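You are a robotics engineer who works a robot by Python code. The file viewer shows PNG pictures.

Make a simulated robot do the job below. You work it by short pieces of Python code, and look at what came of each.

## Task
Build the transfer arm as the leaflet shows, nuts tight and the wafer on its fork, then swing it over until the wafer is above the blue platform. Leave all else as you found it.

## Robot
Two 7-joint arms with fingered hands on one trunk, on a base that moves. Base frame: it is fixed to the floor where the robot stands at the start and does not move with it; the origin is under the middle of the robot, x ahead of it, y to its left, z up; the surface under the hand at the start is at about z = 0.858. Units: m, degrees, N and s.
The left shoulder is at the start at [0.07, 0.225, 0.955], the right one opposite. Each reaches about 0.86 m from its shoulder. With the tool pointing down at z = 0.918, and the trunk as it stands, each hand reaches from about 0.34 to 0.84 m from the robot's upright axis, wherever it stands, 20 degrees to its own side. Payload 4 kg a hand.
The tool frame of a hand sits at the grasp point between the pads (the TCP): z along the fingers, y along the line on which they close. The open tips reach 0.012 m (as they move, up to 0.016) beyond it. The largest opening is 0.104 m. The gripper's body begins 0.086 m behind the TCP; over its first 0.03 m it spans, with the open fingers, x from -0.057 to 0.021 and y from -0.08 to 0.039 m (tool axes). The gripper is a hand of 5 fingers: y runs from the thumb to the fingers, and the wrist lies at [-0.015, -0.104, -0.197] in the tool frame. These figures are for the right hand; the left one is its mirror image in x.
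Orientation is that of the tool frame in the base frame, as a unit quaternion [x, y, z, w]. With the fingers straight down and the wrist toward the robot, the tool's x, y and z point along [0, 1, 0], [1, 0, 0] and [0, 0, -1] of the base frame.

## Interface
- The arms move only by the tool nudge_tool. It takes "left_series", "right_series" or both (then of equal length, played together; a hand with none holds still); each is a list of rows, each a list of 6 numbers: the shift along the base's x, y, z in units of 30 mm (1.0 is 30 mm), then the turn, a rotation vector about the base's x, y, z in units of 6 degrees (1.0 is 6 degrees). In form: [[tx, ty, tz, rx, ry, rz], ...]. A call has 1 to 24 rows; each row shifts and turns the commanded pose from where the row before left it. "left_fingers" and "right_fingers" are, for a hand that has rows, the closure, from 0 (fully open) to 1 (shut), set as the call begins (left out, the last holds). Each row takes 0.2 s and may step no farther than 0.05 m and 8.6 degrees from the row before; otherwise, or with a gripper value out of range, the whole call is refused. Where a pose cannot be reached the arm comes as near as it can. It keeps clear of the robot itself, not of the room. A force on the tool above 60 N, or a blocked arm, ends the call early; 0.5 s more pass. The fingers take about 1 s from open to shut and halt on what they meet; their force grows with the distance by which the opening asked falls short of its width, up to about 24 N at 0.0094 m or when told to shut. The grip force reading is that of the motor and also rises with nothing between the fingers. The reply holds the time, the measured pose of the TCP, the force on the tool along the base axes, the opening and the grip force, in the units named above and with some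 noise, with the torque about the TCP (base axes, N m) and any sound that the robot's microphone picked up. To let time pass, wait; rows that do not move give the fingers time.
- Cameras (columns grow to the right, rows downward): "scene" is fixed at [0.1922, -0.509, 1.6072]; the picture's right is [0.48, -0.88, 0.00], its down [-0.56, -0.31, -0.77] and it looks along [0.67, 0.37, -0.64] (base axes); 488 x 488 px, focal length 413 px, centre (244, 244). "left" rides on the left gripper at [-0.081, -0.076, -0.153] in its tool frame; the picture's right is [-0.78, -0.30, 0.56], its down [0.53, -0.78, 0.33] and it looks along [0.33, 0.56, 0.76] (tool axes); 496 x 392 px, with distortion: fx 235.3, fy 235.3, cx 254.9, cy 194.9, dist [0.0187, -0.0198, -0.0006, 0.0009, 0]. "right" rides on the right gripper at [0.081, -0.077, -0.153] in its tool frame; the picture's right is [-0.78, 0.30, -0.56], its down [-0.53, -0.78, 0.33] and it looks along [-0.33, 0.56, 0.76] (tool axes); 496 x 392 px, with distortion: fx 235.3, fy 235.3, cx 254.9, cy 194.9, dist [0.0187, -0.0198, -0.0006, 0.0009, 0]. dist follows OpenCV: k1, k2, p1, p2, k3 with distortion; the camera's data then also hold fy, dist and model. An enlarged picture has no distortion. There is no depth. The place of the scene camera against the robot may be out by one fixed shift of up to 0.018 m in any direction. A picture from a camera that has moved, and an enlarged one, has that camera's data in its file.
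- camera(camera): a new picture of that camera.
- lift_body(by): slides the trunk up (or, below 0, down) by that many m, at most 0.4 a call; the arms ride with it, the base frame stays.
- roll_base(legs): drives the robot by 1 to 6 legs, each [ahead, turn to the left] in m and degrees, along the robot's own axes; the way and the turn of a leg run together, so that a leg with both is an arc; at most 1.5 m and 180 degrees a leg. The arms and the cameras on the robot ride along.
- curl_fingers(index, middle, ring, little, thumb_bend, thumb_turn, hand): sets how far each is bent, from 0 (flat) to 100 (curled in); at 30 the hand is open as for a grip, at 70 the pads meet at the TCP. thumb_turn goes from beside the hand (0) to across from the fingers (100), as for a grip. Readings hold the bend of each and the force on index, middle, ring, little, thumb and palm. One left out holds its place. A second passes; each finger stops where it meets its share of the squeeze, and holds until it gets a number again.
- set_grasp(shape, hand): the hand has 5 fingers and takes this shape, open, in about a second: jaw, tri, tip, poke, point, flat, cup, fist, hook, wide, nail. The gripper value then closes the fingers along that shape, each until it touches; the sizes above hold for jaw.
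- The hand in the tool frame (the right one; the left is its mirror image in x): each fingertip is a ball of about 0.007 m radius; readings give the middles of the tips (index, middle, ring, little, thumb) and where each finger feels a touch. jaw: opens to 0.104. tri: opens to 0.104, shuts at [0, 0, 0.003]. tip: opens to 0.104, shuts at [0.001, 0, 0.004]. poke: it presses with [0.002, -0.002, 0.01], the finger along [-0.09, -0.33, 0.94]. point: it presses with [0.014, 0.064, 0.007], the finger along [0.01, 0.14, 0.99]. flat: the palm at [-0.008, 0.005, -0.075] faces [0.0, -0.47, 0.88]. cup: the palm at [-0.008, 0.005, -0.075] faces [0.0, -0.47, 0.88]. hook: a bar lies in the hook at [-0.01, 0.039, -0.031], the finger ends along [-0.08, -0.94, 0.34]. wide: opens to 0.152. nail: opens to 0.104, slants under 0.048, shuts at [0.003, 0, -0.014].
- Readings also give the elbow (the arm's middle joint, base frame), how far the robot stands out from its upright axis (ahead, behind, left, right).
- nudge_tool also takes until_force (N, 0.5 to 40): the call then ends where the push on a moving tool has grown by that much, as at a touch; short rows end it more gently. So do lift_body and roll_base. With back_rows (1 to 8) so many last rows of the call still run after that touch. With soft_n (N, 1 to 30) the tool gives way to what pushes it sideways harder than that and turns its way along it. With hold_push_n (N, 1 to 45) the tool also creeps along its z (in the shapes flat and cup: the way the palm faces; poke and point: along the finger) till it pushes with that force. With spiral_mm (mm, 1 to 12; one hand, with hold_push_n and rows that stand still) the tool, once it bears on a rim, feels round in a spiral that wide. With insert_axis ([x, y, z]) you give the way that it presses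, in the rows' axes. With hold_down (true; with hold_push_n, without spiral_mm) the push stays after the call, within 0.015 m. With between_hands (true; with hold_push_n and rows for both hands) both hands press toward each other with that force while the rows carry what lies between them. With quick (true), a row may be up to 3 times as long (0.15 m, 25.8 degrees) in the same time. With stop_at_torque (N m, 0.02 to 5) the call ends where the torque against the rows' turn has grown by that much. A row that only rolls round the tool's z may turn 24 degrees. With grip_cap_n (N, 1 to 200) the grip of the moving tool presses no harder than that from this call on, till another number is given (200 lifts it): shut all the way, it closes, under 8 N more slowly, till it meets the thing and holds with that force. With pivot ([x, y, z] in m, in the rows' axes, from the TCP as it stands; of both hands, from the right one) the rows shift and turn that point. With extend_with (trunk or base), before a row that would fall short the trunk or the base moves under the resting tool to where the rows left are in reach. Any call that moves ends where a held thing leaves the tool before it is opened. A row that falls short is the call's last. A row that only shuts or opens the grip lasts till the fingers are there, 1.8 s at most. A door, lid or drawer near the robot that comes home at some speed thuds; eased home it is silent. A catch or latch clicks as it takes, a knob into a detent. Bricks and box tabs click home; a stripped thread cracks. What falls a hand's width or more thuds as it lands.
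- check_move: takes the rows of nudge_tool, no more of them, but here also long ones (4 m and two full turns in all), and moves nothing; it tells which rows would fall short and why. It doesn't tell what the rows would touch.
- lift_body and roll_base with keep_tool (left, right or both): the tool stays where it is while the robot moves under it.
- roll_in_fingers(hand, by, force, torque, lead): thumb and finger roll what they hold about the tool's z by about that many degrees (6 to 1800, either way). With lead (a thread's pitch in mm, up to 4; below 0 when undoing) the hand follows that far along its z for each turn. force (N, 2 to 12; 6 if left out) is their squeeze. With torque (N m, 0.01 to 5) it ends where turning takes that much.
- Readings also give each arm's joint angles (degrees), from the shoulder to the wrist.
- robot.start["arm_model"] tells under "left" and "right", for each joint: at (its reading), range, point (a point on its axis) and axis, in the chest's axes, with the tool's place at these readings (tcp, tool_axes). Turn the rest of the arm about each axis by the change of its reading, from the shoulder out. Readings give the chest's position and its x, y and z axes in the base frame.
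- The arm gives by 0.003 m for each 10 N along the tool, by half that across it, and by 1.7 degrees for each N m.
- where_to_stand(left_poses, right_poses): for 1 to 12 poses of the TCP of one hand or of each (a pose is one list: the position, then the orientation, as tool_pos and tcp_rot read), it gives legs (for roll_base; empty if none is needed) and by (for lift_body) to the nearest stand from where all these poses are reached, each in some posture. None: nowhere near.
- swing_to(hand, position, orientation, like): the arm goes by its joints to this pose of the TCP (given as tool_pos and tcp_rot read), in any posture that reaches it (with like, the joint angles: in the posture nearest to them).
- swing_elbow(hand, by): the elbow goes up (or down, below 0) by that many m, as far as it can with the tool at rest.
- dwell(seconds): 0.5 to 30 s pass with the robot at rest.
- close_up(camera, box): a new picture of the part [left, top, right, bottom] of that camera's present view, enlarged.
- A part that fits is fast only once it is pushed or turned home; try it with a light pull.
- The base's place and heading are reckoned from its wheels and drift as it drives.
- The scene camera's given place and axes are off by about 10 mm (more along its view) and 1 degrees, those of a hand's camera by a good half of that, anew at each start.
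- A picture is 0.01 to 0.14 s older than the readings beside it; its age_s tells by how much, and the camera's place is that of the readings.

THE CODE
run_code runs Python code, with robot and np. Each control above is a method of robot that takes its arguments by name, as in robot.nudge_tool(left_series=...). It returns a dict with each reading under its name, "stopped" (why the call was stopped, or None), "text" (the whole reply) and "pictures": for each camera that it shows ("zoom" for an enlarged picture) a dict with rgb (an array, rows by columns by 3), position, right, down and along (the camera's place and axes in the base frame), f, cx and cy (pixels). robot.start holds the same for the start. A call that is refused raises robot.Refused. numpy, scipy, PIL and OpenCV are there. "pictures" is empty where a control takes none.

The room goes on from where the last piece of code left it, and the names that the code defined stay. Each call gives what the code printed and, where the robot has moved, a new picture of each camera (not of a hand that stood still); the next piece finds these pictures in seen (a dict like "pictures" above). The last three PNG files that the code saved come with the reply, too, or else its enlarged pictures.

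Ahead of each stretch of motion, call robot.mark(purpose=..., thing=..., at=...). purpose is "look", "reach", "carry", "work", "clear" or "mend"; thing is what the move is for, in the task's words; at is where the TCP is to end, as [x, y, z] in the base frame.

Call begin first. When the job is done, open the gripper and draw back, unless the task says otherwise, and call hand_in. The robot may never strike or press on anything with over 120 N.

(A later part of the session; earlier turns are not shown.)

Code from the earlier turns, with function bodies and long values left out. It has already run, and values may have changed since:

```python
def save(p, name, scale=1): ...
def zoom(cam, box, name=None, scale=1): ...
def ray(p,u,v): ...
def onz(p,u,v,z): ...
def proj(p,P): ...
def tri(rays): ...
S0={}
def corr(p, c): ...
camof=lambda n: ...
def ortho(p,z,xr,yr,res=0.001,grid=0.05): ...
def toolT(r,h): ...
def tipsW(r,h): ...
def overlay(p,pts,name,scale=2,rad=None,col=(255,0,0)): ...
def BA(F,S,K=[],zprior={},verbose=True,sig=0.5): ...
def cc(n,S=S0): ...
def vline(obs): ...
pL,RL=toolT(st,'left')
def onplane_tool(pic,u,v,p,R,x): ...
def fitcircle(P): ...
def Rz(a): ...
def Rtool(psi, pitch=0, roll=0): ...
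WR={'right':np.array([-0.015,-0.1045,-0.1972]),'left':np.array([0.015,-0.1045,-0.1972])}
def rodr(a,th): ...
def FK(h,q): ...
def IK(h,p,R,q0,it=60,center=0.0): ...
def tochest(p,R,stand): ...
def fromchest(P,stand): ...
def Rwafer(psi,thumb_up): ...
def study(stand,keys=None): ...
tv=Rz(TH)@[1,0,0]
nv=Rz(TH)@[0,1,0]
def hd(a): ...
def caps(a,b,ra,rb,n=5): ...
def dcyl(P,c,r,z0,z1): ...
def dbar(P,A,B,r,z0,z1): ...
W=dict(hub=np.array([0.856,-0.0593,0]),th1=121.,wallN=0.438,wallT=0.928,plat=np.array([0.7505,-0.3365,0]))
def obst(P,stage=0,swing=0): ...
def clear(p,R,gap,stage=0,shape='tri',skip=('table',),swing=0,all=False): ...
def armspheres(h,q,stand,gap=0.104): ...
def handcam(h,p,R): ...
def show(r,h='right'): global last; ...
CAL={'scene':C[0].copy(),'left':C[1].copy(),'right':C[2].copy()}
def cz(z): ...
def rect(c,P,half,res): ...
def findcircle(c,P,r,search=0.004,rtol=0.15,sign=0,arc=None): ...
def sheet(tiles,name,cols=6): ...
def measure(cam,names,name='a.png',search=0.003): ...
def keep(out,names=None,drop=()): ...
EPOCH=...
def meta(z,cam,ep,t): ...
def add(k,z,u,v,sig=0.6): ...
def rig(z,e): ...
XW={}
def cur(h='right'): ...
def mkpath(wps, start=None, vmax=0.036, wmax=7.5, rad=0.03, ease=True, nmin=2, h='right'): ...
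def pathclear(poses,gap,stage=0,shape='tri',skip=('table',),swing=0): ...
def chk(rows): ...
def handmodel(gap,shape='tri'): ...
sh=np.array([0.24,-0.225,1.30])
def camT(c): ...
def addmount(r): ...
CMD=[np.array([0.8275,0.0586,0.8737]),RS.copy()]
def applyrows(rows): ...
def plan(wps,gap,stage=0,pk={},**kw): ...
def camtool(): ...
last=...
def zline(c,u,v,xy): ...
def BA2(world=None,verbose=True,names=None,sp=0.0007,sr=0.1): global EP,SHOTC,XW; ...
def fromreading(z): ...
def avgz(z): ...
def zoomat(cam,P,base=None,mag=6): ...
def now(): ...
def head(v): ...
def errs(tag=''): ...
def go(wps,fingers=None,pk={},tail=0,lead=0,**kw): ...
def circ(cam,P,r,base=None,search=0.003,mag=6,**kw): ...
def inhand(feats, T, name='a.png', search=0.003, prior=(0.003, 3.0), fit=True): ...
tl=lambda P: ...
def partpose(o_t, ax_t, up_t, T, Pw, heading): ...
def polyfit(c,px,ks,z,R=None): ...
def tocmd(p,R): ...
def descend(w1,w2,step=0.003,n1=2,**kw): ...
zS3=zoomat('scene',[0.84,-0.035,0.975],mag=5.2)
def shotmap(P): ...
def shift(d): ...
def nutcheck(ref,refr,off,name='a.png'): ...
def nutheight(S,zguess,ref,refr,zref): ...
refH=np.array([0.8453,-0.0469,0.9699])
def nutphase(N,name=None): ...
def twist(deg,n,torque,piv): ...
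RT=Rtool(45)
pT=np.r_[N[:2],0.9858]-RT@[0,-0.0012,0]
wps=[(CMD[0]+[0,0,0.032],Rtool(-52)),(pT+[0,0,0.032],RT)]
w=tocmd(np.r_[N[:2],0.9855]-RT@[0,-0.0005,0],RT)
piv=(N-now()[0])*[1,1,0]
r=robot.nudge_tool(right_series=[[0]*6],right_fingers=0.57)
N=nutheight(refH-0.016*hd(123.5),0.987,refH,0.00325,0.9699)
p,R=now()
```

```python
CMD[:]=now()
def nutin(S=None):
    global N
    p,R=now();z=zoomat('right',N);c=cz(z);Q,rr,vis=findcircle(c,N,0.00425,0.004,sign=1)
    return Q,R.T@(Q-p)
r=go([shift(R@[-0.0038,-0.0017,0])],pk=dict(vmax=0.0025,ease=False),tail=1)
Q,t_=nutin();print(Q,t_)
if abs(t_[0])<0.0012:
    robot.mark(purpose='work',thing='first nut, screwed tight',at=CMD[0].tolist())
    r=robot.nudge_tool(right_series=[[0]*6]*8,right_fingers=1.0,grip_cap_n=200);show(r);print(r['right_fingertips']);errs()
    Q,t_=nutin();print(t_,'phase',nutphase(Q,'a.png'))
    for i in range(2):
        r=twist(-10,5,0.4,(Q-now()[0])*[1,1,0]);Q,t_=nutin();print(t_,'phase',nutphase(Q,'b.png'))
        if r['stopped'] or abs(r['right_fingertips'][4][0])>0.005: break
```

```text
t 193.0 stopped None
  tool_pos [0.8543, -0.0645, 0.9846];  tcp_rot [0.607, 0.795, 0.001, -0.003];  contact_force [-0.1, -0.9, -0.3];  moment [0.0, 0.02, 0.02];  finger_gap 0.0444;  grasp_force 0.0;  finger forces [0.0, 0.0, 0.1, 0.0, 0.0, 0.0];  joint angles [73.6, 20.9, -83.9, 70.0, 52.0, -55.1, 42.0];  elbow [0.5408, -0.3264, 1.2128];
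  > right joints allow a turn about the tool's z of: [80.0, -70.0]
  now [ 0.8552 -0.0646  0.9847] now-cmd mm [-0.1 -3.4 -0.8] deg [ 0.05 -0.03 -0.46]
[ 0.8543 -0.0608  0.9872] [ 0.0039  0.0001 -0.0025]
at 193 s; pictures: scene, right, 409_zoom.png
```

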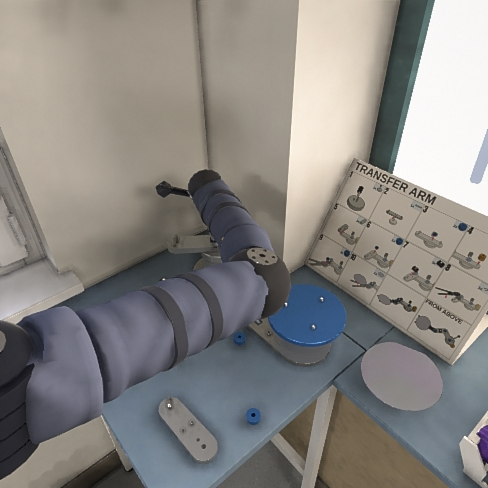

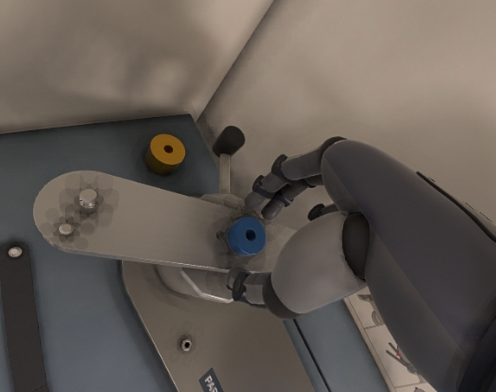

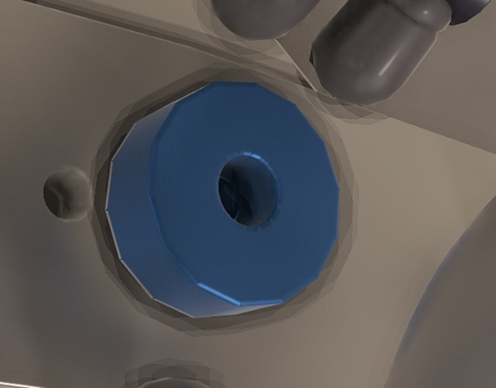

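```python
def creep(d,v=0.0008,tail=1):
    d=np.array(d,float);n=max(2,int(np.ceil(np.linalg.norm(d)/v)));w=np.ones(n);w[-1]=0.5;w/=w.sum()
    rows=[np.r_[d*x/0.03,0,0,0].tolist() for x in w]+[[0]*6]*tail
    r=robot.nudge_tool(right_series=rows);show(r);applyrows(rows);errs();return r
CMD[:]=now()
r=creep(now()[1]@[0.0038,0.0004,0])
Q,t_=nutin();print(Q,t_)
def tighten(steps=2,deg=10,tq=0.4):
    global r,Q
    r=robot.nudge_tool(right_series=[[0]*6]*8,right_fingers=1.0,grip_cap_n=200);show(r);print(r['right_fingertips']);errs()
    Q,t_=nutin();print(t_,'phase',nutphase(Q,'a.png'))
    for i in range(steps):
        r=twist(-deg,5,tq,(Q-now()[0])*[1,1,0]);Q,t_=nutin();print(t_,'phase',nutphase(Q,'b.png'))
        if r['stopped'] or abs(r['right_fingertips'][4][0])>0.005: break
if abs(t_[0])<0.0012:
    robot.mark(purpose='work',thing='first nut, screwed tight',at=CMD[0].tolist())
    tighten()
```

```text
t 194.3 stopped None
  tool_pos [0.855, -0.0619, 0.9837];  tcp_rot [0.607, 0.795, 0.0, -0.003];  contact_force [0.2, -0.7, -0.1];  moment [0.0, 0.04, -0.04];  finger_gap 0.0444;  grasp_force 0.0;  finger forces [0.1, 0.0, 0.0, 0.0, 0.1, 0.0];  joint angles [73.5, 20.6, -83.9, 70.1, 51.7, -55.3, 42.4];  elbow [0.542, -0.3262, 1.2133];
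  > right joints allow a turn about the tool's z of: [80.0, -70.0]
  now [ 0.8557 -0.0625  0.984 ] now-cmd mm [ 1.1 -1.6 -0.7] deg [-0.06  0.01 -0.02]
[ 0.8557 -0.0613  0.9872] [ 0.0011  0.0003 -0.0032]
t 197.3 stopped None
  tool_pos [0.8558, -0.0613, 0.9836];  tcp_rot [0.607, 0.795, 0.001, -0.003];  contact_force [1.6, -1.4, 0.4];  moment [0.06, -0.06, 0.01];  finger_gap 0.0165;  grasp_force 23.9;  finger forces [13.2, 12.8, 0.1, 0.0, 22.7, 0.1];  joint angles [73.5, 20.5, -83.9, 70.0, 51.6, -55.2, 42.4];  elbow [0.5427, -0.3243, 1.2141];
  > right joints allow a turn about the tool's z of: [80.0, -70.0]
[[0.0092, 0.0151, 0.0043], [-0.009, 0.0134, 0.0042], [-0.0253, -0.0048, -0.0646], [-0.0364, -0.0056, -0.0701], [0.0, -0.0197, 0.0016]]
  now [ 0.8559 -0.0613  0.9841] now-cmd mm [ 1.3 -0.5 -0.6] deg [ 0.03 -0.06 -0.01]
[ 0.0012 -0.0003 -0.0031] phase (np.float64(6.0), np.float64(0.0139))
t 198.5 stopped None
  tool_pos [0.8563, -0.0601, 0.9832];  tcp_rot [0.672, 0.74, 0.003, 0.0];  contact_force [-0.6, 0.8, 0.0];  moment [0.01, -0.04, 0.12];  finger_gap 0.0158;  grasp_force 24.2;  finger forces [13.6, 11.7, 0.0, 0.1, 23.8, 0.1];  joint angles [73.1, 18.8, -83.8, 70.6, 45.0, -60.8, 54.9];  elbow [0.5416, -0.314, 1.2108];
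  > right joints allow a turn about the tool's z of: [70.0, -80.0]
psi 5.5064843295841985 [0.009, 0.0141, 0.0033] [-0.004, -0.0188, 0.0019]
[ 0.0001 -0.0014 -0.0039] phase (np.float64(5.5), np.float64(0.0138))
t 199.9 stopped None
  tool_pos [0.8556, -0.059, 0.9843];  tcp_rot [0.733, 0.68, 0.002, 0.001];  contact_force [-0.1, 3.8, 0.2];  moment [0.0, 0.02, 0.3];  finger_gap 0.0153;  grasp_force 24.2;  finger forces [15.7, 12.3, 0.0, 0.0, 21.6, 0.0];  joint angles [72.9, 16.4, -83.4, 69.8, 40.6, -67.3, 65.2];  elbow [0.5478, -0.3015, 1.2078];
  > right joints allow a turn about the tool's z of: [60.0, -90.0]
psi -4.328355523693544 [0.0094, 0.0127, 0.0043] [-0.0018, -0.0191, 0.0017]
[-0.0016 -0.0008 -0.0028] phase (np.float64(5.0), np.float64(0.0139))
at 200 s; pictures: scene, right, a.png, b.png
```

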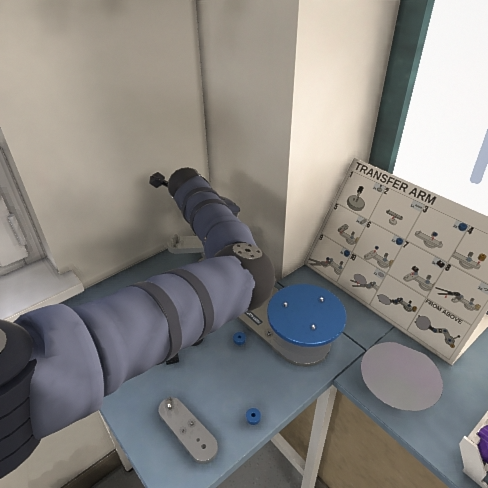

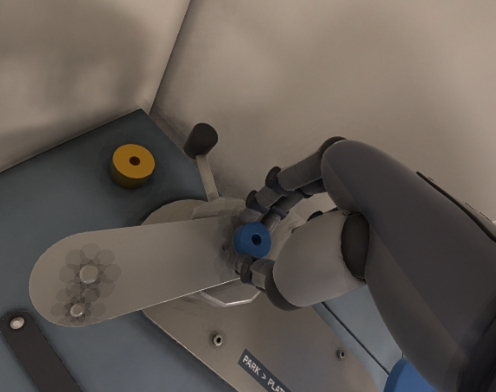

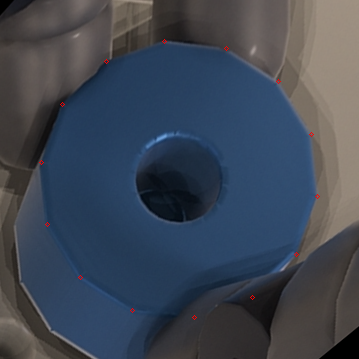

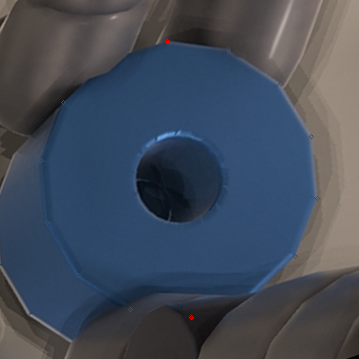

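```python
r=twist(-7,5,0.15,(Q-now()[0])*[1,1,0]);Q,t_=nutin();print(t_,'phase',nutphase(Q,'b.png'))
oR=measure('right',['brass','screw1','screw3','m1_small'],'a.png',0.003)
Qe,rr,v2,_,_=circ('right',[0.7993,0.0231,0.9929],0.004,rtol=0.08,search=0.004);print(Qe,head(Qe-Q))
```

```text
t 201.2 stopped None
  tool_pos [0.8558, -0.0586, 0.9844];  tcp_rot [0.774, 0.633, 0.002, -0.003];  contact_force [-0.2, 3.7, 0.1];  moment [0.03, -0.03, 0.31];  finger_gap 0.0152;  grasp_force 24.1;  finger forces [15.1, 11.9, 0.0, 0.1, 23.5, 0.1];  joint angles [73.2, 14.5, -84.1, 68.1, 39.4, -71.0, 72.2];  elbow [0.5518, -0.2888, 1.2146];
  > right joints allow a turn about the tool's z of: [60.0, -90.0]
psi -11.455164951077203 [0.0094, 0.0127, 0.0043] [-0.0013, -0.0192, 0.0031]
[-0.0024 -0.0005 -0.0024] phase (np.float64(25.0), np.float64(0.0139))
brass [0.9169 0.0434 0.8888] d [ 1.5 -0.6] r 5.12
screw1 [ 0.788  -0.1095  0.8768] d [ 0.6 -0.3] r 2.20
m1_small [ 0.8466 -0.0471  0.9697] d [ 1.  -0.4] r 2.96
[0.8014 0.0231 0.9929] 122.7800692249474
at 201 s; pictures: scene, right, b.png, a.png
```

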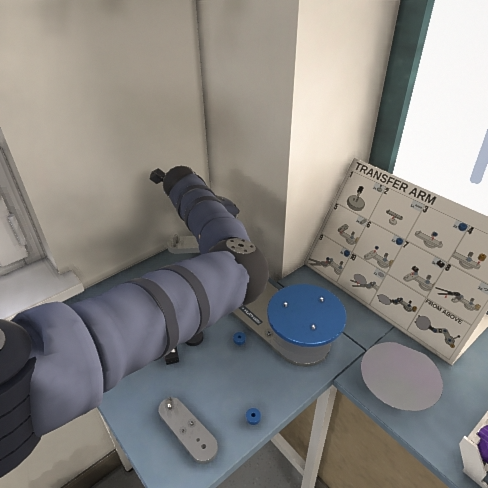

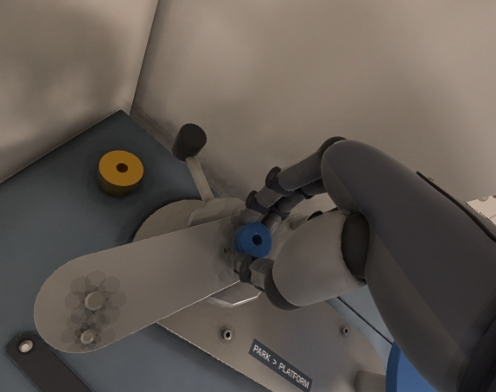

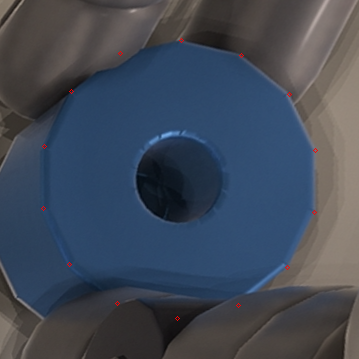

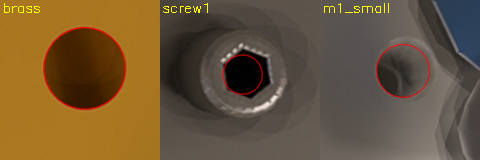

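```python
def more(deg,tq=0.5):
    global r,Q
    m0=last['right_moment'][2];p,R=now();f=np.array(last['right_contact_force'])
    # keep the hand centred on the nut while turning about it
    Q,t_=nutin();d=(Q-p)*[1,1,0]-R@[0,-0.0005,0]
    n=max(3,int(abs(deg)/2.5));rows=[np.r_[0.5*d/n/0.03,0,0,-deg/n/6].tolist()]*n
    r=robot.nudge_tool(right_series=rows,stop_at_torque=max(0.06,tq-m0),pivot=[float(x) for x in (Q-p)*[1,1,0]]);last_=r;show(r);CMD[:]=now()
    Q,t_=nutin();print('psi %.1f'%head(CMD[1][:,1]),r['right_fingertips'][4],t_,'phase',nutphase(Q,'b.png'))
for i in range(3):
    more(12)
    if r['stopped'] or abs(r['right_fingertips'][4][0])>0.006 or r['right_moment'][2]>0.47 or r['right_moment'][2]<0.2: break
```

```text
t 202.4 stopped None
  tool_pos [0.8628, -0.0598, 0.985];  tcp_rot [0.837, 0.548, 0.006, 0.0];  contact_force [16.4, 6.6, -0.1];  moment [-0.04, -0.03, -0.01];  finger_gap 0.0056;  grasp_force 23.7;  finger forces [0.1, 10.6, 0.0, 0.1, 24.5, 0.1];  joint angles [73.1, 10.7, -83.1, 64.1, 36.5, -78.1, 81.9];  elbow [0.5521, -0.2685, 1.2094];
  > right joints allow a turn about the tool's z of: [50.0, -110.0]
psi -23.6 [0.0135, 0.002, -0.0032] [-0.0032 -0.0102 -0.0022] phase (np.float64(20.5), np.float64(0.0146))
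at 202 s; pictures: scene, right, left, b.png
```

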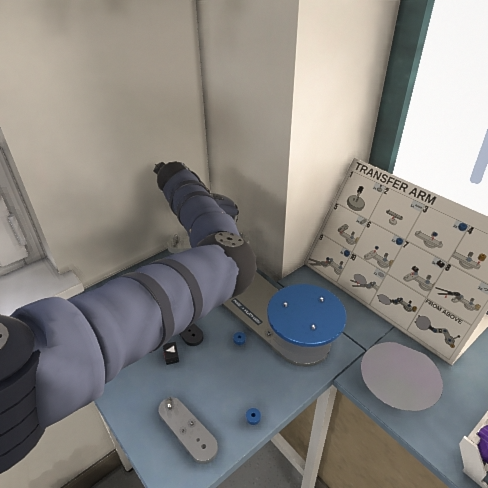

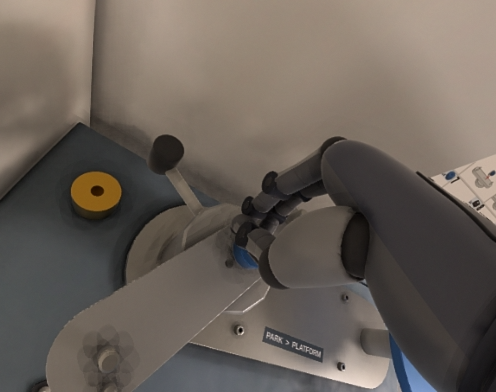

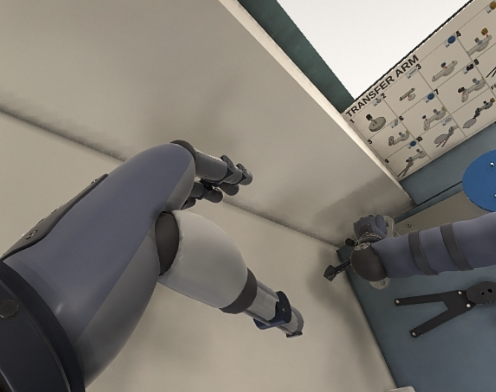

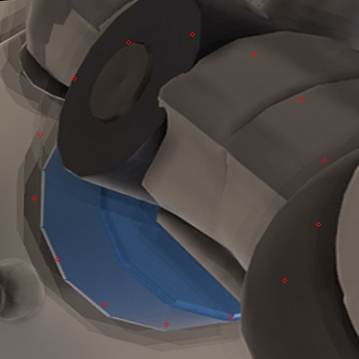

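```python
robot.mark(purpose='clear',thing='first nut',at=(CMD[0]+[0,0,0.04]).tolist())
r=robot.nudge_tool(right_series=[[0]*6],right_fingers=0.5);show(r);CMD[:]=now()
N=np.array([0.8548,-0.0606,0.9873]);Q,t_=nutin();print(Q,'phase',nutphase(Q))
oR=measure('right',['brass','screw1','screw3'],'c.png',0.003)
zK=zoom('right',[20,95,210,245]);zK.update(cam='right',epoch=EPOCH,t=last['time_s']);zK=avgz(zK);save(zK,'a.png',2)
print(XW['knobtop'])
```

```text
t 205.0 stopped None
  tool_pos [0.8602, -0.0618, 0.9858];  tcp_rot [0.837, 0.547, 0.007, 0.0];  contact_force [0.4, 0.9, -0.1];  moment [0.0, 0.01, 0.0];  finger_gap 0.0532;  grasp_force 0.0;  finger forces [0.1, 0.0, 0.1, 0.0, 0.1, 0.1];  joint angles [73.1, 10.7, -83.0, 64.1, 36.4, -78.1, 81.9];  elbow [0.5521, -0.2685, 1.2094];
  > right joints allow a turn about the tool's z of: [40.0, -100.0]
[ 0.8551 -0.0602  0.9873] phase (np.float64(24.0), np.float64(0.0139))
brass [0.9163 0.0435 0.8888] d [ 0.9 -0.5] r 5.12
screw1 [ 0.7881 -0.1098  0.8768] d [ 0.7 -0.6] r 2.51
screw3 [ 0.7272 -0.2668  0.877 ] d [ 0.9 -0.3] r 2.47
[0.9336 0.0026 0.9631]
at 205 s; pictures: scene, right, left, c.png, a.png
```

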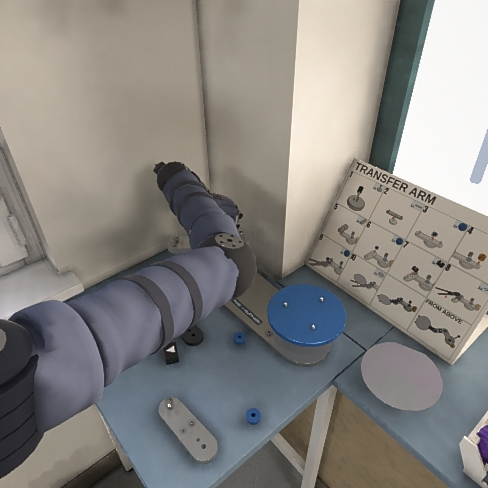

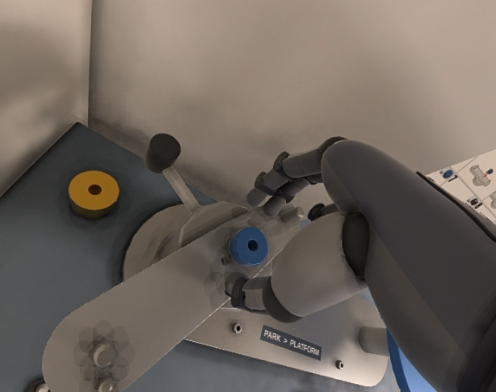

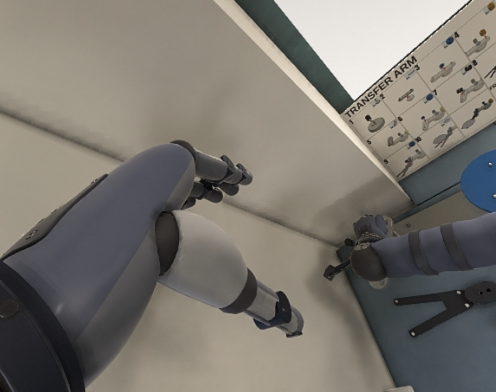

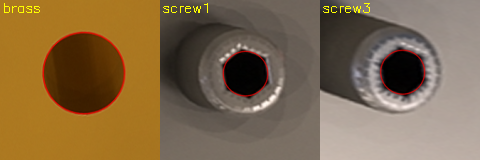

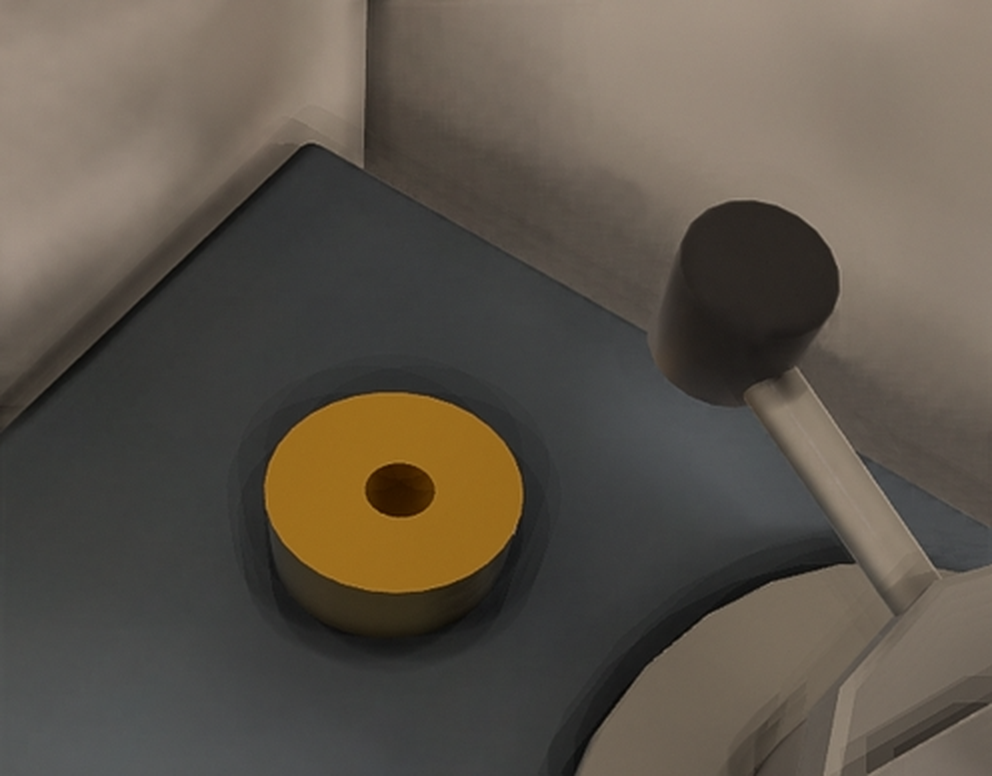

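```python
keep(oR);add('knobtop',zK,760,267,1.0);add('tcorner',zK,311,141,1.0);BA2(names=['knobtop','tcorner','brass','stud_top'],sp=0.0005)
c=corr(zK,CAL['right']+SHOTC[('right',last['time_s'])])
print('table edge n',[round(float(onz(c,u/2,v/2,0.858)@nv),4) for u,v in[(300,147),(150,287),(5,428)]],'corner',onz(c,364/2,165/2,0.85)@nv,onz(c,364/2,165/2,0.85)@tv)
A=[];b=[]
for cc_,u,v in [(c,366,10),(c,364,160),(cz(zS3),535,5),(cz(zS3),550,240)]:
    o,d=ray(cc_,u/2,v/2);nn=np.array([-d[1],d[0]]);nn/=np.linalg.norm(nn);A.append(nn);b.append(nn@o[:2])
xy=np.linalg.lstsq(np.array(A),np.array(b),rcond=None)[0];print('wall corner',xy,xy@nv[:2],xy@tv[:2])
print('brass r',fitcircle(np.array([onz(c,u/2,v/2,0.8888) for u,v in[(265,490),(300,420),(395,392),(490,425),(524,495),(480,568),(395,592),(300,560)]])))
print('knob r',fitcircle(np.array([onz(c,u/2,v/2,0.963) for u,v in[(682,250),(705,213),(750,200),(810,225),(839,280),(815,325)]])))
```

```text
cost 39.9
scene [-2.8  2.   3.7] [ 0.62 -0.46  0.52] +- [1.7 1.3 1. ] [0.08 0.1  0.08]
left [-5.1  2.4  7.4] [0.02 0.32 0.43] +- [0.8 0.8 0.8] [0.11 0.1  0.09]
right [ 1.5  1.3 12.5] [-0.55  0.13 -0.07] +- [0.6 0.4 0.7] [0.08 0.09 0.07]
('right', 27.7) [-0.   0.1  0.2] [-0.06 -0.01  0.06]
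('right', 36.1) [-0.4 -0.1 -0.3] [-0.   -0.09  0.01]
('right', 46.6) [ 0.3 -0.3 -0.2] [ 0.01 -0.01 -0.03]
('right', 53.2) [0.  0.  0.4] [0.01 0.02 0.03]
('right', 205.0) [-0.1  0.1 -0.2] [-0.07 -0.02 -0.05]
brass      [0.9157 0.0437 0.8888] [0.6 0.5 1.1] [0.0, 0.6, 0.6, 1.0, 0.2, 0.1, 0.2, 0.2]
knobtop    [0.933  0.0023 0.9634] [1.  0.6 1.2] [1.1, 0.6, 1.5]
stud_top   [ 0.8545 -0.0605  0.9798] [0.6 0.4 1. ] [0.6, 0.7]
tcorner    [1.0018 0.0734 0.8571] [1.2 0.8 1.5] [0.5, 1.9, 0.2, 0.8]
table edge n [0.436, 0.4361, 0.4356] corner 0.4282441630860399 0.9107562077773484
wall corner [1.0244 0.0681] 0.43879426653657194 0.9281483711921872
brass r (array([0.9159, 0.0436]), np.float64(0.01899544439465546), np.float64(0.00015202635515823223))
knob r (array([0.933 , 0.0018]), np.float64(0.011586052765404493), np.float64(0.00024136625940132314))
at 205 s; pictures: none, as the robot has not moved
```

```python
c=corr(S0['s_left'],CAL['scene']);e=EP[0];pL_=Rz(np.degrees(e[2]))@pL+[e[0],e[1],0]
for nm_,u,v,x in [('iMCP',208,232,-0.016),('iPIP',263,299,-0.015),('iDIP',288,332,-0.013),('itip',298,349,-0.006),('mPIP',265,260,0.003),('mDIP',287,308,0.004)]:
    print(nm_,onplane_tool(c,u/2,v/2,pL_,RL,x))
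zF=zoom('right',[235,120,365,222]);zF.update(cam='right',epoch=EPOCH,t=last['time_s']);save(zF,'a.png',2)
print(last['right_fingertips'],last['right_bend'])
zF2=zoomat('left',now()[0]+[0,0,0.03]);save(zF2,'b.png',2)
```

```text
iMCP [-0.016   0.027  -0.0811]
iPIP [-0.015   0.0437 -0.0374]
iDIP [-0.013   0.0524 -0.0138]
itip [-0.006   0.0597  0.0021]
mPIP [ 0.003   0.0637 -0.0435]
mDIP [ 0.004   0.0679 -0.0142]
[[0.0088, 0.0334, 0.004], [-0.0089, 0.0326, 0.0041], [-0.0251, -0.0066, -0.055], [-0.0354, -0.0095, -0.0615], [-0.0009, -0.0336, 0.0035]] [50.0, 50.0, 95.0, 96.0, 49.0, 100.0]
at 205 s; pictures: a.png, b.png
```

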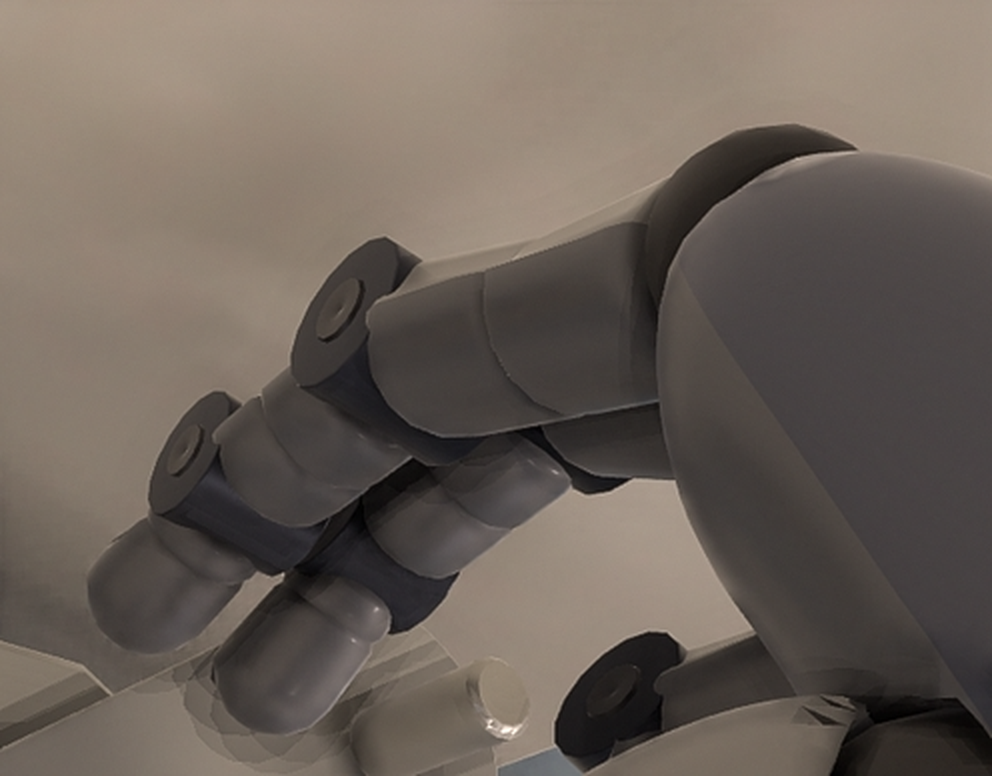

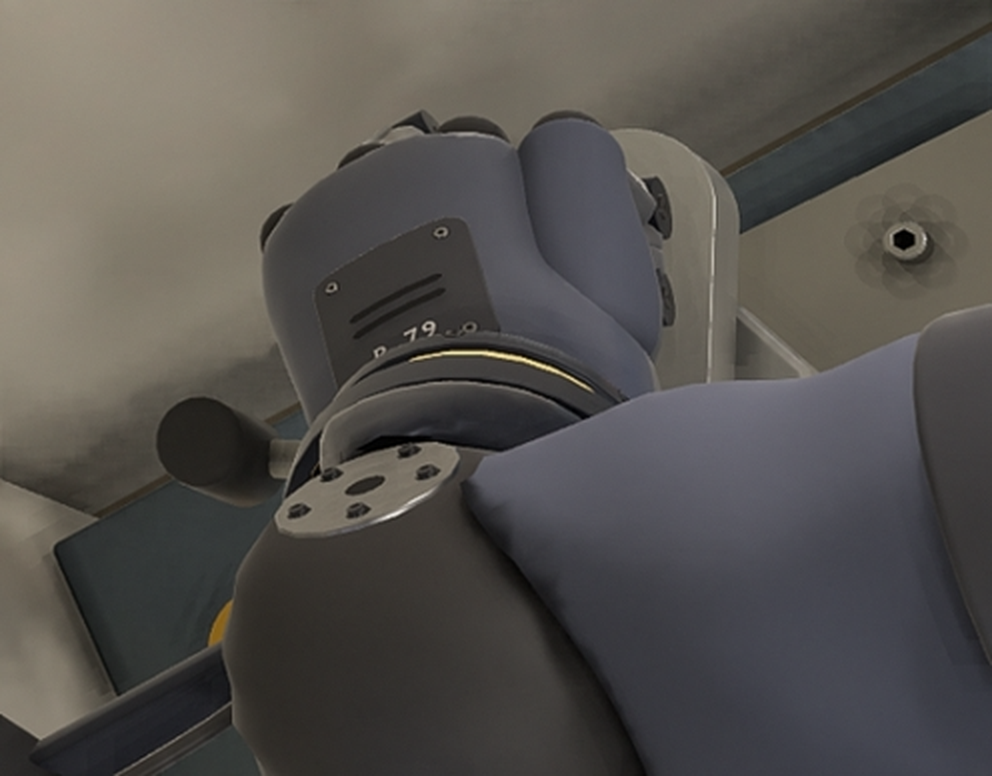

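```python
p,R=now();c=cz(avgz(zF))
for nm_,u,v,x in [('iPIP',337,309,0.018),('iDIP',185,450,0.016),('itip',150,590,0.009),('mtip',275,670,-0.009),('ringPIP',612,690,-0.018)]: print(nm_,onplane_tool(c,u/2,v/2,p,R,x))
def handmodel(gap,shape='tri'):
    g=gap/2+0.007;k=(g-0.007)/0.052;L=[]
    xs={'tri':[0.009,-0.009],'tip':[0.0]}[shape if shape!='jaw' else 'tri']
    for i,xm in enumerate([0.011,-0.010,-0.029,-0.046]):
        mcp=[xm,[0.028,0.034,0.029,0.024][i],[-0.08,-0.084,-0.081,-0.083][i]]
        if i<len(xs):
            pip=[[0.010,0.019+0.026*k,-0.036],[-0.009,0.038+0.026*k,-0.036-0.007*k]][i]
            dip=[[xs[0],0.011+0.042*k,-0.012],[-0.009,0.022+0.045*k,-0.010-0.004*k]][i];tip=[xs[i],g,0.004]
            L+=[caps(mcp,pip,0.011,0.0095),caps(pip,dip,0.009,0.008,3),caps(dip,tip,0.0075,0.007,3)]
        else:
            pip=[xm+0.002,0.022,-0.036 if i<3 else -0.046];tip=[[0,-0.009,-0.025,-0.037][i],-0.008,-0.054]
            L+=[caps(mcp,pip,0.011,0.0095),caps(pip,tip,0.009,0.007)]
    L+=[caps([0,-0.017,-0.09],[0,-0.02-0.022*k,-0.046],0.017,0.012),caps([0,-0.02-0.022*k,-0.046],[0,-g,0.002],0.011,0.008)]
    for x in [0.004,-0.018,-0.04]:
        L.append(caps([x,0.020,-0.088],[x*0.7-0.004,-0.045,-0.135],0.018,0.027))
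    L.append(caps([-0.015,-0.055,-0.135],[-0.015,-0.1045,-0.197],0.036,0.04))
    L.append(np.array([[0.084,-0.082,-0.158,0.025]]));L.append(caps([0.085,-0.09,-0.17],[0.01,-0.085,-0.17],0.012,0.012))
    return np.concatenate(L)
W.update(hub=np.array([0.8547,-0.0605,0]),th1=123.0,wallN=0.4385,wallT=0.928,plat=np.array([0.7475,-0.338,0]))
def obst(P,stage=0,swing=0):
    H=W['hub'];t1=W['th1']+swing;D={}
    t=P@tv;n=P@nv
    D['wall']=np.where(t>0.47,W['wallN']-n,np.minimum(W['wallN']+0.05-n,np.hypot(np.maximum(0.374-n,0),np.maximum(P[:,2]-0.932,0))))
    D['back']=np.hypot(np.maximum(W['wallT']-t,0),np.maximum(0.14-n,0))+np.minimum(W['wallT']-t,0)*(n>0.14)
    D['table']=np.hypot(np.maximum(np.maximum(P[:,2]-0.858,0.83-P[:,2]),0),np.maximum(np.where(n>-0.15,0.41,0.80)-t,0))
    D['plate']=dbar(P,H,W['plat'],0.062,0.858,0.871)
    D['hub']=np.minimum(dcyl(P,H,0.04,0.858,0.94),dcyl(P,H,0.046,0.934,0.954))
    K=H+0.1*hd(t1-84.5)
    D['knob']=np.minimum(dcyl(P,K,0.0116,0.932,0.9635),dbar(P,H,K,0.005,0.938,0.948))
    D['plat']=dcyl(P,W['plat'],0.08,0.953,0.963)
    E=H+0.1*hd(t1);Pg=H-0.06*hd(t1);E2=E+0.1*hd(t1+71)
    D['link1']=np.minimum(dbar(P,E,Pg,0.024,0.954,0.970),np.minimum(dcyl(P,E,0.004,0.96,0.994),dcyl(P,Pg,0.0045,0.96,0.993)))
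    if stage>=2: D['nut1']=dcyl(P,H,0.014,0.968,0.988)
    if stage>=3: D['brass']=dcyl(P,Pg,0.019,0.968,1.001)
    if stage>=4: D['link2']=np.minimum(dbar(P,E,E2,0.024,0.97,0.984),dcyl(P,E2,0.004,0.97,1.008))
    if stage>=5: D['nut2']=dcyl(P,E,0.014,0.98,1.002)
    if stage>=6: D['sensor']=dcyl(P,E+0.045*hd(t1+71),0.02,0.98,1.007)
    return D
pB=np.array([0.9158,0.0436,0.880]);out=[]
for psi in range(10,100,5):
    for pit in range(-10,26,5):
        for rol in range(-10,41,5):
            R=Rtool(psi,pit,rol);pt=pB-0.004*R[:,2];w=pt+R@WR['right']
            if np.linalg.norm((w-sh)[:2])>0.618: continue
            c_,k=clear(pt,R,0.049,2,'tri');c2=min(clear(pt+[0,0,h],R,0.049,2,'tri')[0] for h in(0.03,0.06))
            out.append((min(c_,c2),k,psi,pit,rol,np.linalg.norm((w-sh)[:2]),w[2]))
out.sort(key=lambda a:-a[0])
for o in out[:12]: print(np.round(o[0],4),o[1:5],round(o[5],3),round(o[6],3),clear(pB-0.004*Rtool(*o[2:5])[:,2],Rtool(*o[2:5]),0.049,2,all=True))
```

```text
iPIP [ 0.018   0.0452 -0.0341]
iDIP [ 0.016   0.0422 -0.0082]
itip [0.009  0.0332 0.0032]
mtip [-0.009   0.0343  0.0041]
ringPIP [-0.018   0.0225 -0.0397]
0.0064 ('wall', 35, 0, 20) 0.614 1.074 {'wall': 0.006, 'plate': 0.025, 'knob': 0.009, 'link1': 0.014}
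0.0058 ('link1', 70, 5, 20) 0.608 1.064 {'wall': 0.007, 'plate': 0.021, 'hub': 0.021, 'knob': 0.006, 'link1': 0.006, 'nut1': 0.009}
0.0058 ('link1', 50, 5, 20) 0.595 1.064 {'wall': 0.007, 'plate': 0.021, 'hub': 0.027, 'knob': 0.008, 'link1': 0.006, 'nut1': 0.029}
0.0056 ('wall', 40, 0, 20) 0.611 1.074 {'wall': 0.006, 'plate': 0.024, 'knob': 0.01, 'link1': 0.014}
0.0056 ('link1', 65, 5, 20) 0.603 1.064 {'wall': 0.006, 'plate': 0.02, 'hub': 0.022, 'knob': 0.006, 'link1': 0.006, 'nut1': 0.013}
0.0056 ('wall', 80, 0, 25) 0.614 1.069 {'wall': 0.006, 'plate': 0.023, 'hub': 0.024, 'knob': 0.015, 'link1': 0.008, 'nut1': 0.013}
0.0056 ('link1', 55, 5, 20) 0.596 1.064 {'wall': 0.006, 'plate': 0.021, 'hub': 0.025, 'knob': 0.007, 'link1': 0.006, 'nut1': 0.023}
0.0055 ('link1', 60, 5, 20) 0.599 1.064 {'wall': 0.006, 'plate': 0.02, 'hub': 0.023, 'knob': 0.006, 'link1': 0.006, 'nut1': 0.018}
0.0055 ('nut1', 75, 5, 20) 0.614 1.064 {'wall': 0.008, 'plate': 0.022, 'hub': 0.021, 'knob': 0.007, 'link1': 0.006, 'nut1': 0.005}
0.0054 ('link1', 25, 5, 20) 0.605 1.064 {'wall': 0.009, 'plate': 0.028, 'knob': 0.006, 'link1': 0.005}
0.0051 ('wall', 30, 0, 20) 0.617 1.074 {'wall': 0.005, 'plate': 0.027, 'knob': 0.009, 'link1': 0.016}
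0.0045 ('knob', 40, 0, 15) 0.616 1.078 {'wall': 0.007, 'plate': 0.024, 'hub': 0.039, 'knob': 0.004, 'link1': 0.019}
at 205 s; pictures: none, as the robot has not moved
```

```python
p,R=now();c=cz(zF2)
def onz_tool(c,u,v,p,R,z):
    o,d=ray(c,u/2,v/2);o=R.T@(o-p);d=R.T@d;return o+d*(z-o[2])/d[2]
print('cam in tool',R.T@(c['position']-p))
for nm_,u,v,z_ in [('mPIP top',420,111,-0.042),('iPIP top',352,148,-0.036),('ring knuckle',470,117,-0.083),('little knuckle',570,111,-0.083),('iMCP side',262,235,-0.08),('little side',672,210,-0.046),('back',400,138,-0.09)]: print(nm_,onz_tool(c,u,v,p,R,z_))
def handmodel(gap,shape='tri'):
    g=gap/2+0.007;k=(g-0.007)/0.052;L=[]
    xs={'tri':[0.009,-0.009],'tip':[0.0]}[shape if shape!='jaw' else 'tri']
    for i,xm in enumerate([0.011,-0.010,-0.029,-0.046]):
        mcp=[xm,[0.028,0.031,0.029,0.024][i],[-0.08,-0.084,-0.081,-0.083][i]]
        if i<len(xs):
            pip=[[0.010 if shape!='tip' else 0.005,0.036+0.014*k,-0.035],[-0.009,0.044+0.02*k,-0.038-0.005*k]][i]
            dip=[[xs[0],0.021+0.04*k,-0.009],[-0.009,0.024+0.043*k,-0.008-0.006*k]][i];tip=[xs[i],g,0.004]
            L+=[caps(mcp,pip,0.011,0.009),caps(pip,dip,0.009,0.0075,3),caps(dip,tip,0.0075,0.007,3)]
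        else:
            pip=[xm+0.002,0.024,-0.038 if i<3 else -0.046];tip=[[0,-0.009,-0.025,-0.037][i],-0.008,-0.054]
            L+=[caps(mcp,pip,0.011,0.009),caps(pip,tip,0.009,0.007)]
    L+=[caps([0,-0.017,-0.09],[0,-0.02-0.022*k,-0.046],0.017,0.012),caps([0,-0.02-0.022*k,-0.046],[0,-g,0.002],0.011,0.008)]
    for x in [0.004,-0.018,-0.04]:
        L.append(caps([x,0.020,-0.088],[x*0.7-0.004,-0.045,-0.135],0.018,0.027))
    L.append(caps([-0.015,-0.055,-0.135],[-0.015,-0.1045,-0.197],0.036,0.04))
    L.append(np.array([[0.084,-0.082,-0.158,0.025]]));L.append(caps([0.085,-0.09,-0.17],[0.01,-0.085,-0.17],0.012,0.012))
    return np.concatenate(L)
for shp in('tri','tip'):
  out=[]
  for psi in range(0,100,5):
    for pit in np.arange(-10,21,2.5):
        for rol in np.arange(5,36,2.5):
            R=Rtool(psi,pit,rol);pt=pB+[0,0,0.002]-0.004*R[:,2];w=pt+R@WR['right']
            if np.linalg.norm((w-sh)[:2])>0.62: continue
            c_,k=clear(pt,R,0.049,2,shp)
            if c_<0.002: continue
            c2=min(clear(pt+[0,0,h],R,0.049,2,shp)[0] for h in(0.03,0.06))
            out.append((min(c_,c2),k,psi,float(pit),float(rol),np.linalg.norm((w-sh)[:2]),w[2]))
  out.sort(key=lambda a:-a[0]);print(shp)
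  for o in out[:7]: print(np.round(o[0],4),o[1:5],round(o[5],3),round(o[6],3),clear(pB+[0,0,0.002]-0.004*Rtool(*o[2:5])[:,2],Rtool(*o[2:5]),0.049,2,shp,all=True))
```

```text
cam in tool [-0.1596 -0.2485 -0.6842]
mPIP top [-0.0162  0.0606 -0.042 ]
iPIP top [ 0.0028  0.0633 -0.036 ]
ring knuckle [-0.0338  0.0343 -0.083 ]
little knuckle [-0.0519  0.0251 -0.083 ]
iMCP side [ 0.018   0.0339 -0.08  ]
little side [-0.0531  0.0116 -0.046 ]
back [-0.0206  0.0342 -0.09  ]
tri
0.007 ('wall', 30, 2.5, 20.0) 0.609 1.071 {'wall': 0.007, 'plate': 0.027, 'knob': 0.008, 'link1': 0.011}
0.0066 ('wall', 25, 5.0, 22.5) 0.606 1.064 {'wall': 0.007, 'plate': 0.028, 'knob': 0.009, 'link1': 0.007}
0.0065 ('wall', 25, 2.5, 20.0) 0.613 1.071 {'wall': 0.006, 'plate': 0.029, 'knob': 0.007, 'link1': 0.014}
0.0065 ('wall', 35, 2.5, 20.0) 0.605 1.071 {'wall': 0.006, 'plate': 0.025, 'knob': 0.009, 'link1': 0.009}
0.0063 ('knob', 30, 0.0, 17.5) 0.618 1.078 {'wall': 0.007, 'plate': 0.027, 'knob': 0.006, 'link1': 0.019}
0.0063 ('knob', 25, 5.0, 20.0) 0.605 1.066 {'wall': 0.009, 'plate': 0.028, 'knob': 0.006, 'link1': 0.007}
0.006 ('wall', 35, 0.0, 17.5) 0.615 1.078 {'wall': 0.006, 'plate': 0.026, 'knob': 0.007, 'link1': 0.019}
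tip
0.0112 ('wall', 70, 0.0, 20.0) 0.618 1.076 {'wall': 0.011, 'plate': 0.023, 'hub': 0.03, 'knob': 0.011, 'link1': 0.013, 'nut1': 0.023}
0.011 ('link1', 70, 0.0, 22.5) 0.612 1.074 {'wall': 0.011, 'plate': 0.023, 'hub': 0.029, 'knob': 0.013, 'link1': 0.011, 'nut1': 0.023}
0.0099 ('wall', 70, -2.5, 25.0) 0.61 1.075 {'wall': 0.01, 'plate': 0.023, 'hub': 0.032, 'knob': 0.017, 'link1': 0.01, 'nut1': 0.03}
0.0098 ('wall', 70, -2.5, 22.5) 0.617 1.078 {'wall': 0.01, 'plate': 0.023, 'hub': 0.033, 'knob': 0.015, 'link1': 0.013, 'nut1': 0.029}
0.0097 ('wall', 65, 0.0, 20.0) 0.614 1.076 {'wall': 0.01, 'plate': 0.022, 'hub': 0.032, 'knob': 0.011, 'link1': 0.014, 'nut1': 0.026}
0.0096 ('wall', 65, 0.0, 22.5) 0.608 1.074 {'wall': 0.01, 'plate': 0.022, 'hub': 0.031, 'knob': 0.012, 'link1': 0.012, 'nut1': 0.027}
0.0095 ('wall', 65, 0.0, 25.0) 0.603 1.071 {'wall': 0.009, 'plate': 0.022, 'hub': 0.03, 'knob': 0.015, 'link1': 0.01, 'nut1': 0.029}
at 205 s; pictures: none, as the robot has not moved
```

```python
RB=Rtool(68,0,22);pBg=pB+[0,0,0.002]-0.004*RB[:,2]+0.001*RB[:,1]
hov=pBg+[0,0,0.135]
w0=(CMD[0]+[-0.003,0.004,0.045],Rtool(-12))
plan([w0],0.055,2)
rows,poses=mkpath([w0,(hov+[-0.02,-0.035,0.012],Rtool(50,0,15)),(hov,RB)],tuple(CMD));print(pathclear(poses[2:],0.05,2,'tip'),chk(rows))
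```

```text
(0.0111, 'nut1', 0, 3) every row is in reach
 3
(0.0094, 'wall', 11, 12) every row is in reach
right fingertips at the last pose, as now bent (base frame): [[0.916, 0.076, 1.011], [0.931, 0.07, 1.018], [0.909, 0.036, 1.079], [0.915, 0.032, 1.09], [0.898, 0.011, 1.016]]
at 205 s; pictures: scene
```

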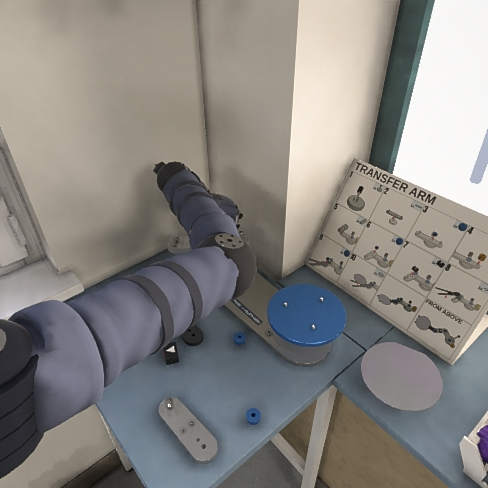

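```python
r=go([w0])
robot.mark(purpose='reach',thing='brass weight',at=pBg.tolist())
r=robot.set_grasp(shape='tip',hand='right');show(r)
r=go([(hov+[-0.022,-0.04,0.012],Rtool(50,0,15)),(hov-0.002*nv,RB)],fingers=0.52,pk=dict(vmax=0.016,wmax=7.5),tail=1)
print(r['right_fingertips'],r['chest position'])
oR=measure('right',['brass'],'a.png',0.004)
zF2=zoomat('left',now()[0]+[0,0,0.02],mag=5);save(zF2,'b.png',2)
```

```text
t 206.2 stopped None
  tool_pos [0.8523, -0.0596, 1.0302];  tcp_rot [0.778, 0.629, -0.005, 0.001];  contact_force [-1.5, 1.2, -0.4];  moment [0.01, 0.02, 0.02];  finger_gap 0.0532;  grasp_force 0.1;  finger forces [0.0, 0.0, 0.1, 0.1, 0.0, 0.0];  joint angles [76.2, 14.9, -80.9, 71.1, 41.1, -77.5, 70.4];  elbow [0.5529, -0.2906, 1.2283];
  > right joints allow a turn about the tool's z of: [60.0, -100.0]
  now [ 0.8521 -0.0596  1.0299] now-cmd mm [-5.2 -2.6 -1.9] deg [-0.53  0.43 -0.14]
t 207.1 stopped None
  tool_pos [0.8521, -0.06, 1.0299];  tcp_rot [0.778, 0.628, -0.005, 0.001];  contact_force [-0.3, -0.6, 1.5];  moment [0.0, -0.03, -0.02];  finger_gap 0.104;  grasp_force 0.0;  finger forces [0.1, 0.0, 0.0, 0.0, 0.1, 0.0];  joint angles [76.2, 14.9, -80.9, 71.1, 41.1, -77.5, 70.5];  elbow [0.5539, -0.2919, 1.2262];
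t 210.3 stopped None
  tool_pos [0.9087, 0.0422, 1.018];  tcp_rot [0.19, 0.962, -0.043, 0.191];  contact_force [0.3, 0.1, 0.1];  moment [-0.02, -0.02, -0.01];  finger_gap 0.0499;  grasp_force 0.1;  finger forces [0.1, 0.0, 0.1, 0.0, 0.0, 0.1];  joint angles [76.8, 0.6, -79.5, 41.1, 74.3, -44.8, -36.0];  elbow [0.562, -0.211, 1.232];
  > right joints allow a turn about the tool's z of: [100.0, -10.0]
  now [0.9079 0.042  1.0186] now-cmd mm [-6.2 -1.3 -2.1] deg [-0.76 -0.36 -0.46]
[[-0.0002, 0.0324, 0.0043], [-0.0086, -0.0035, -0.0473], [-0.0251, -0.0066, -0.055], [-0.0363, -0.008, -0.0616], [0.0001, -0.0331, 0.0033]] [0.1691, 0.0001, 1.3022]
brass [0.9165 0.0435 0.8888] d [ 0.8 -0.2] r 5.12
at 210 s; pictures: scene, right, a.png, b.png
```

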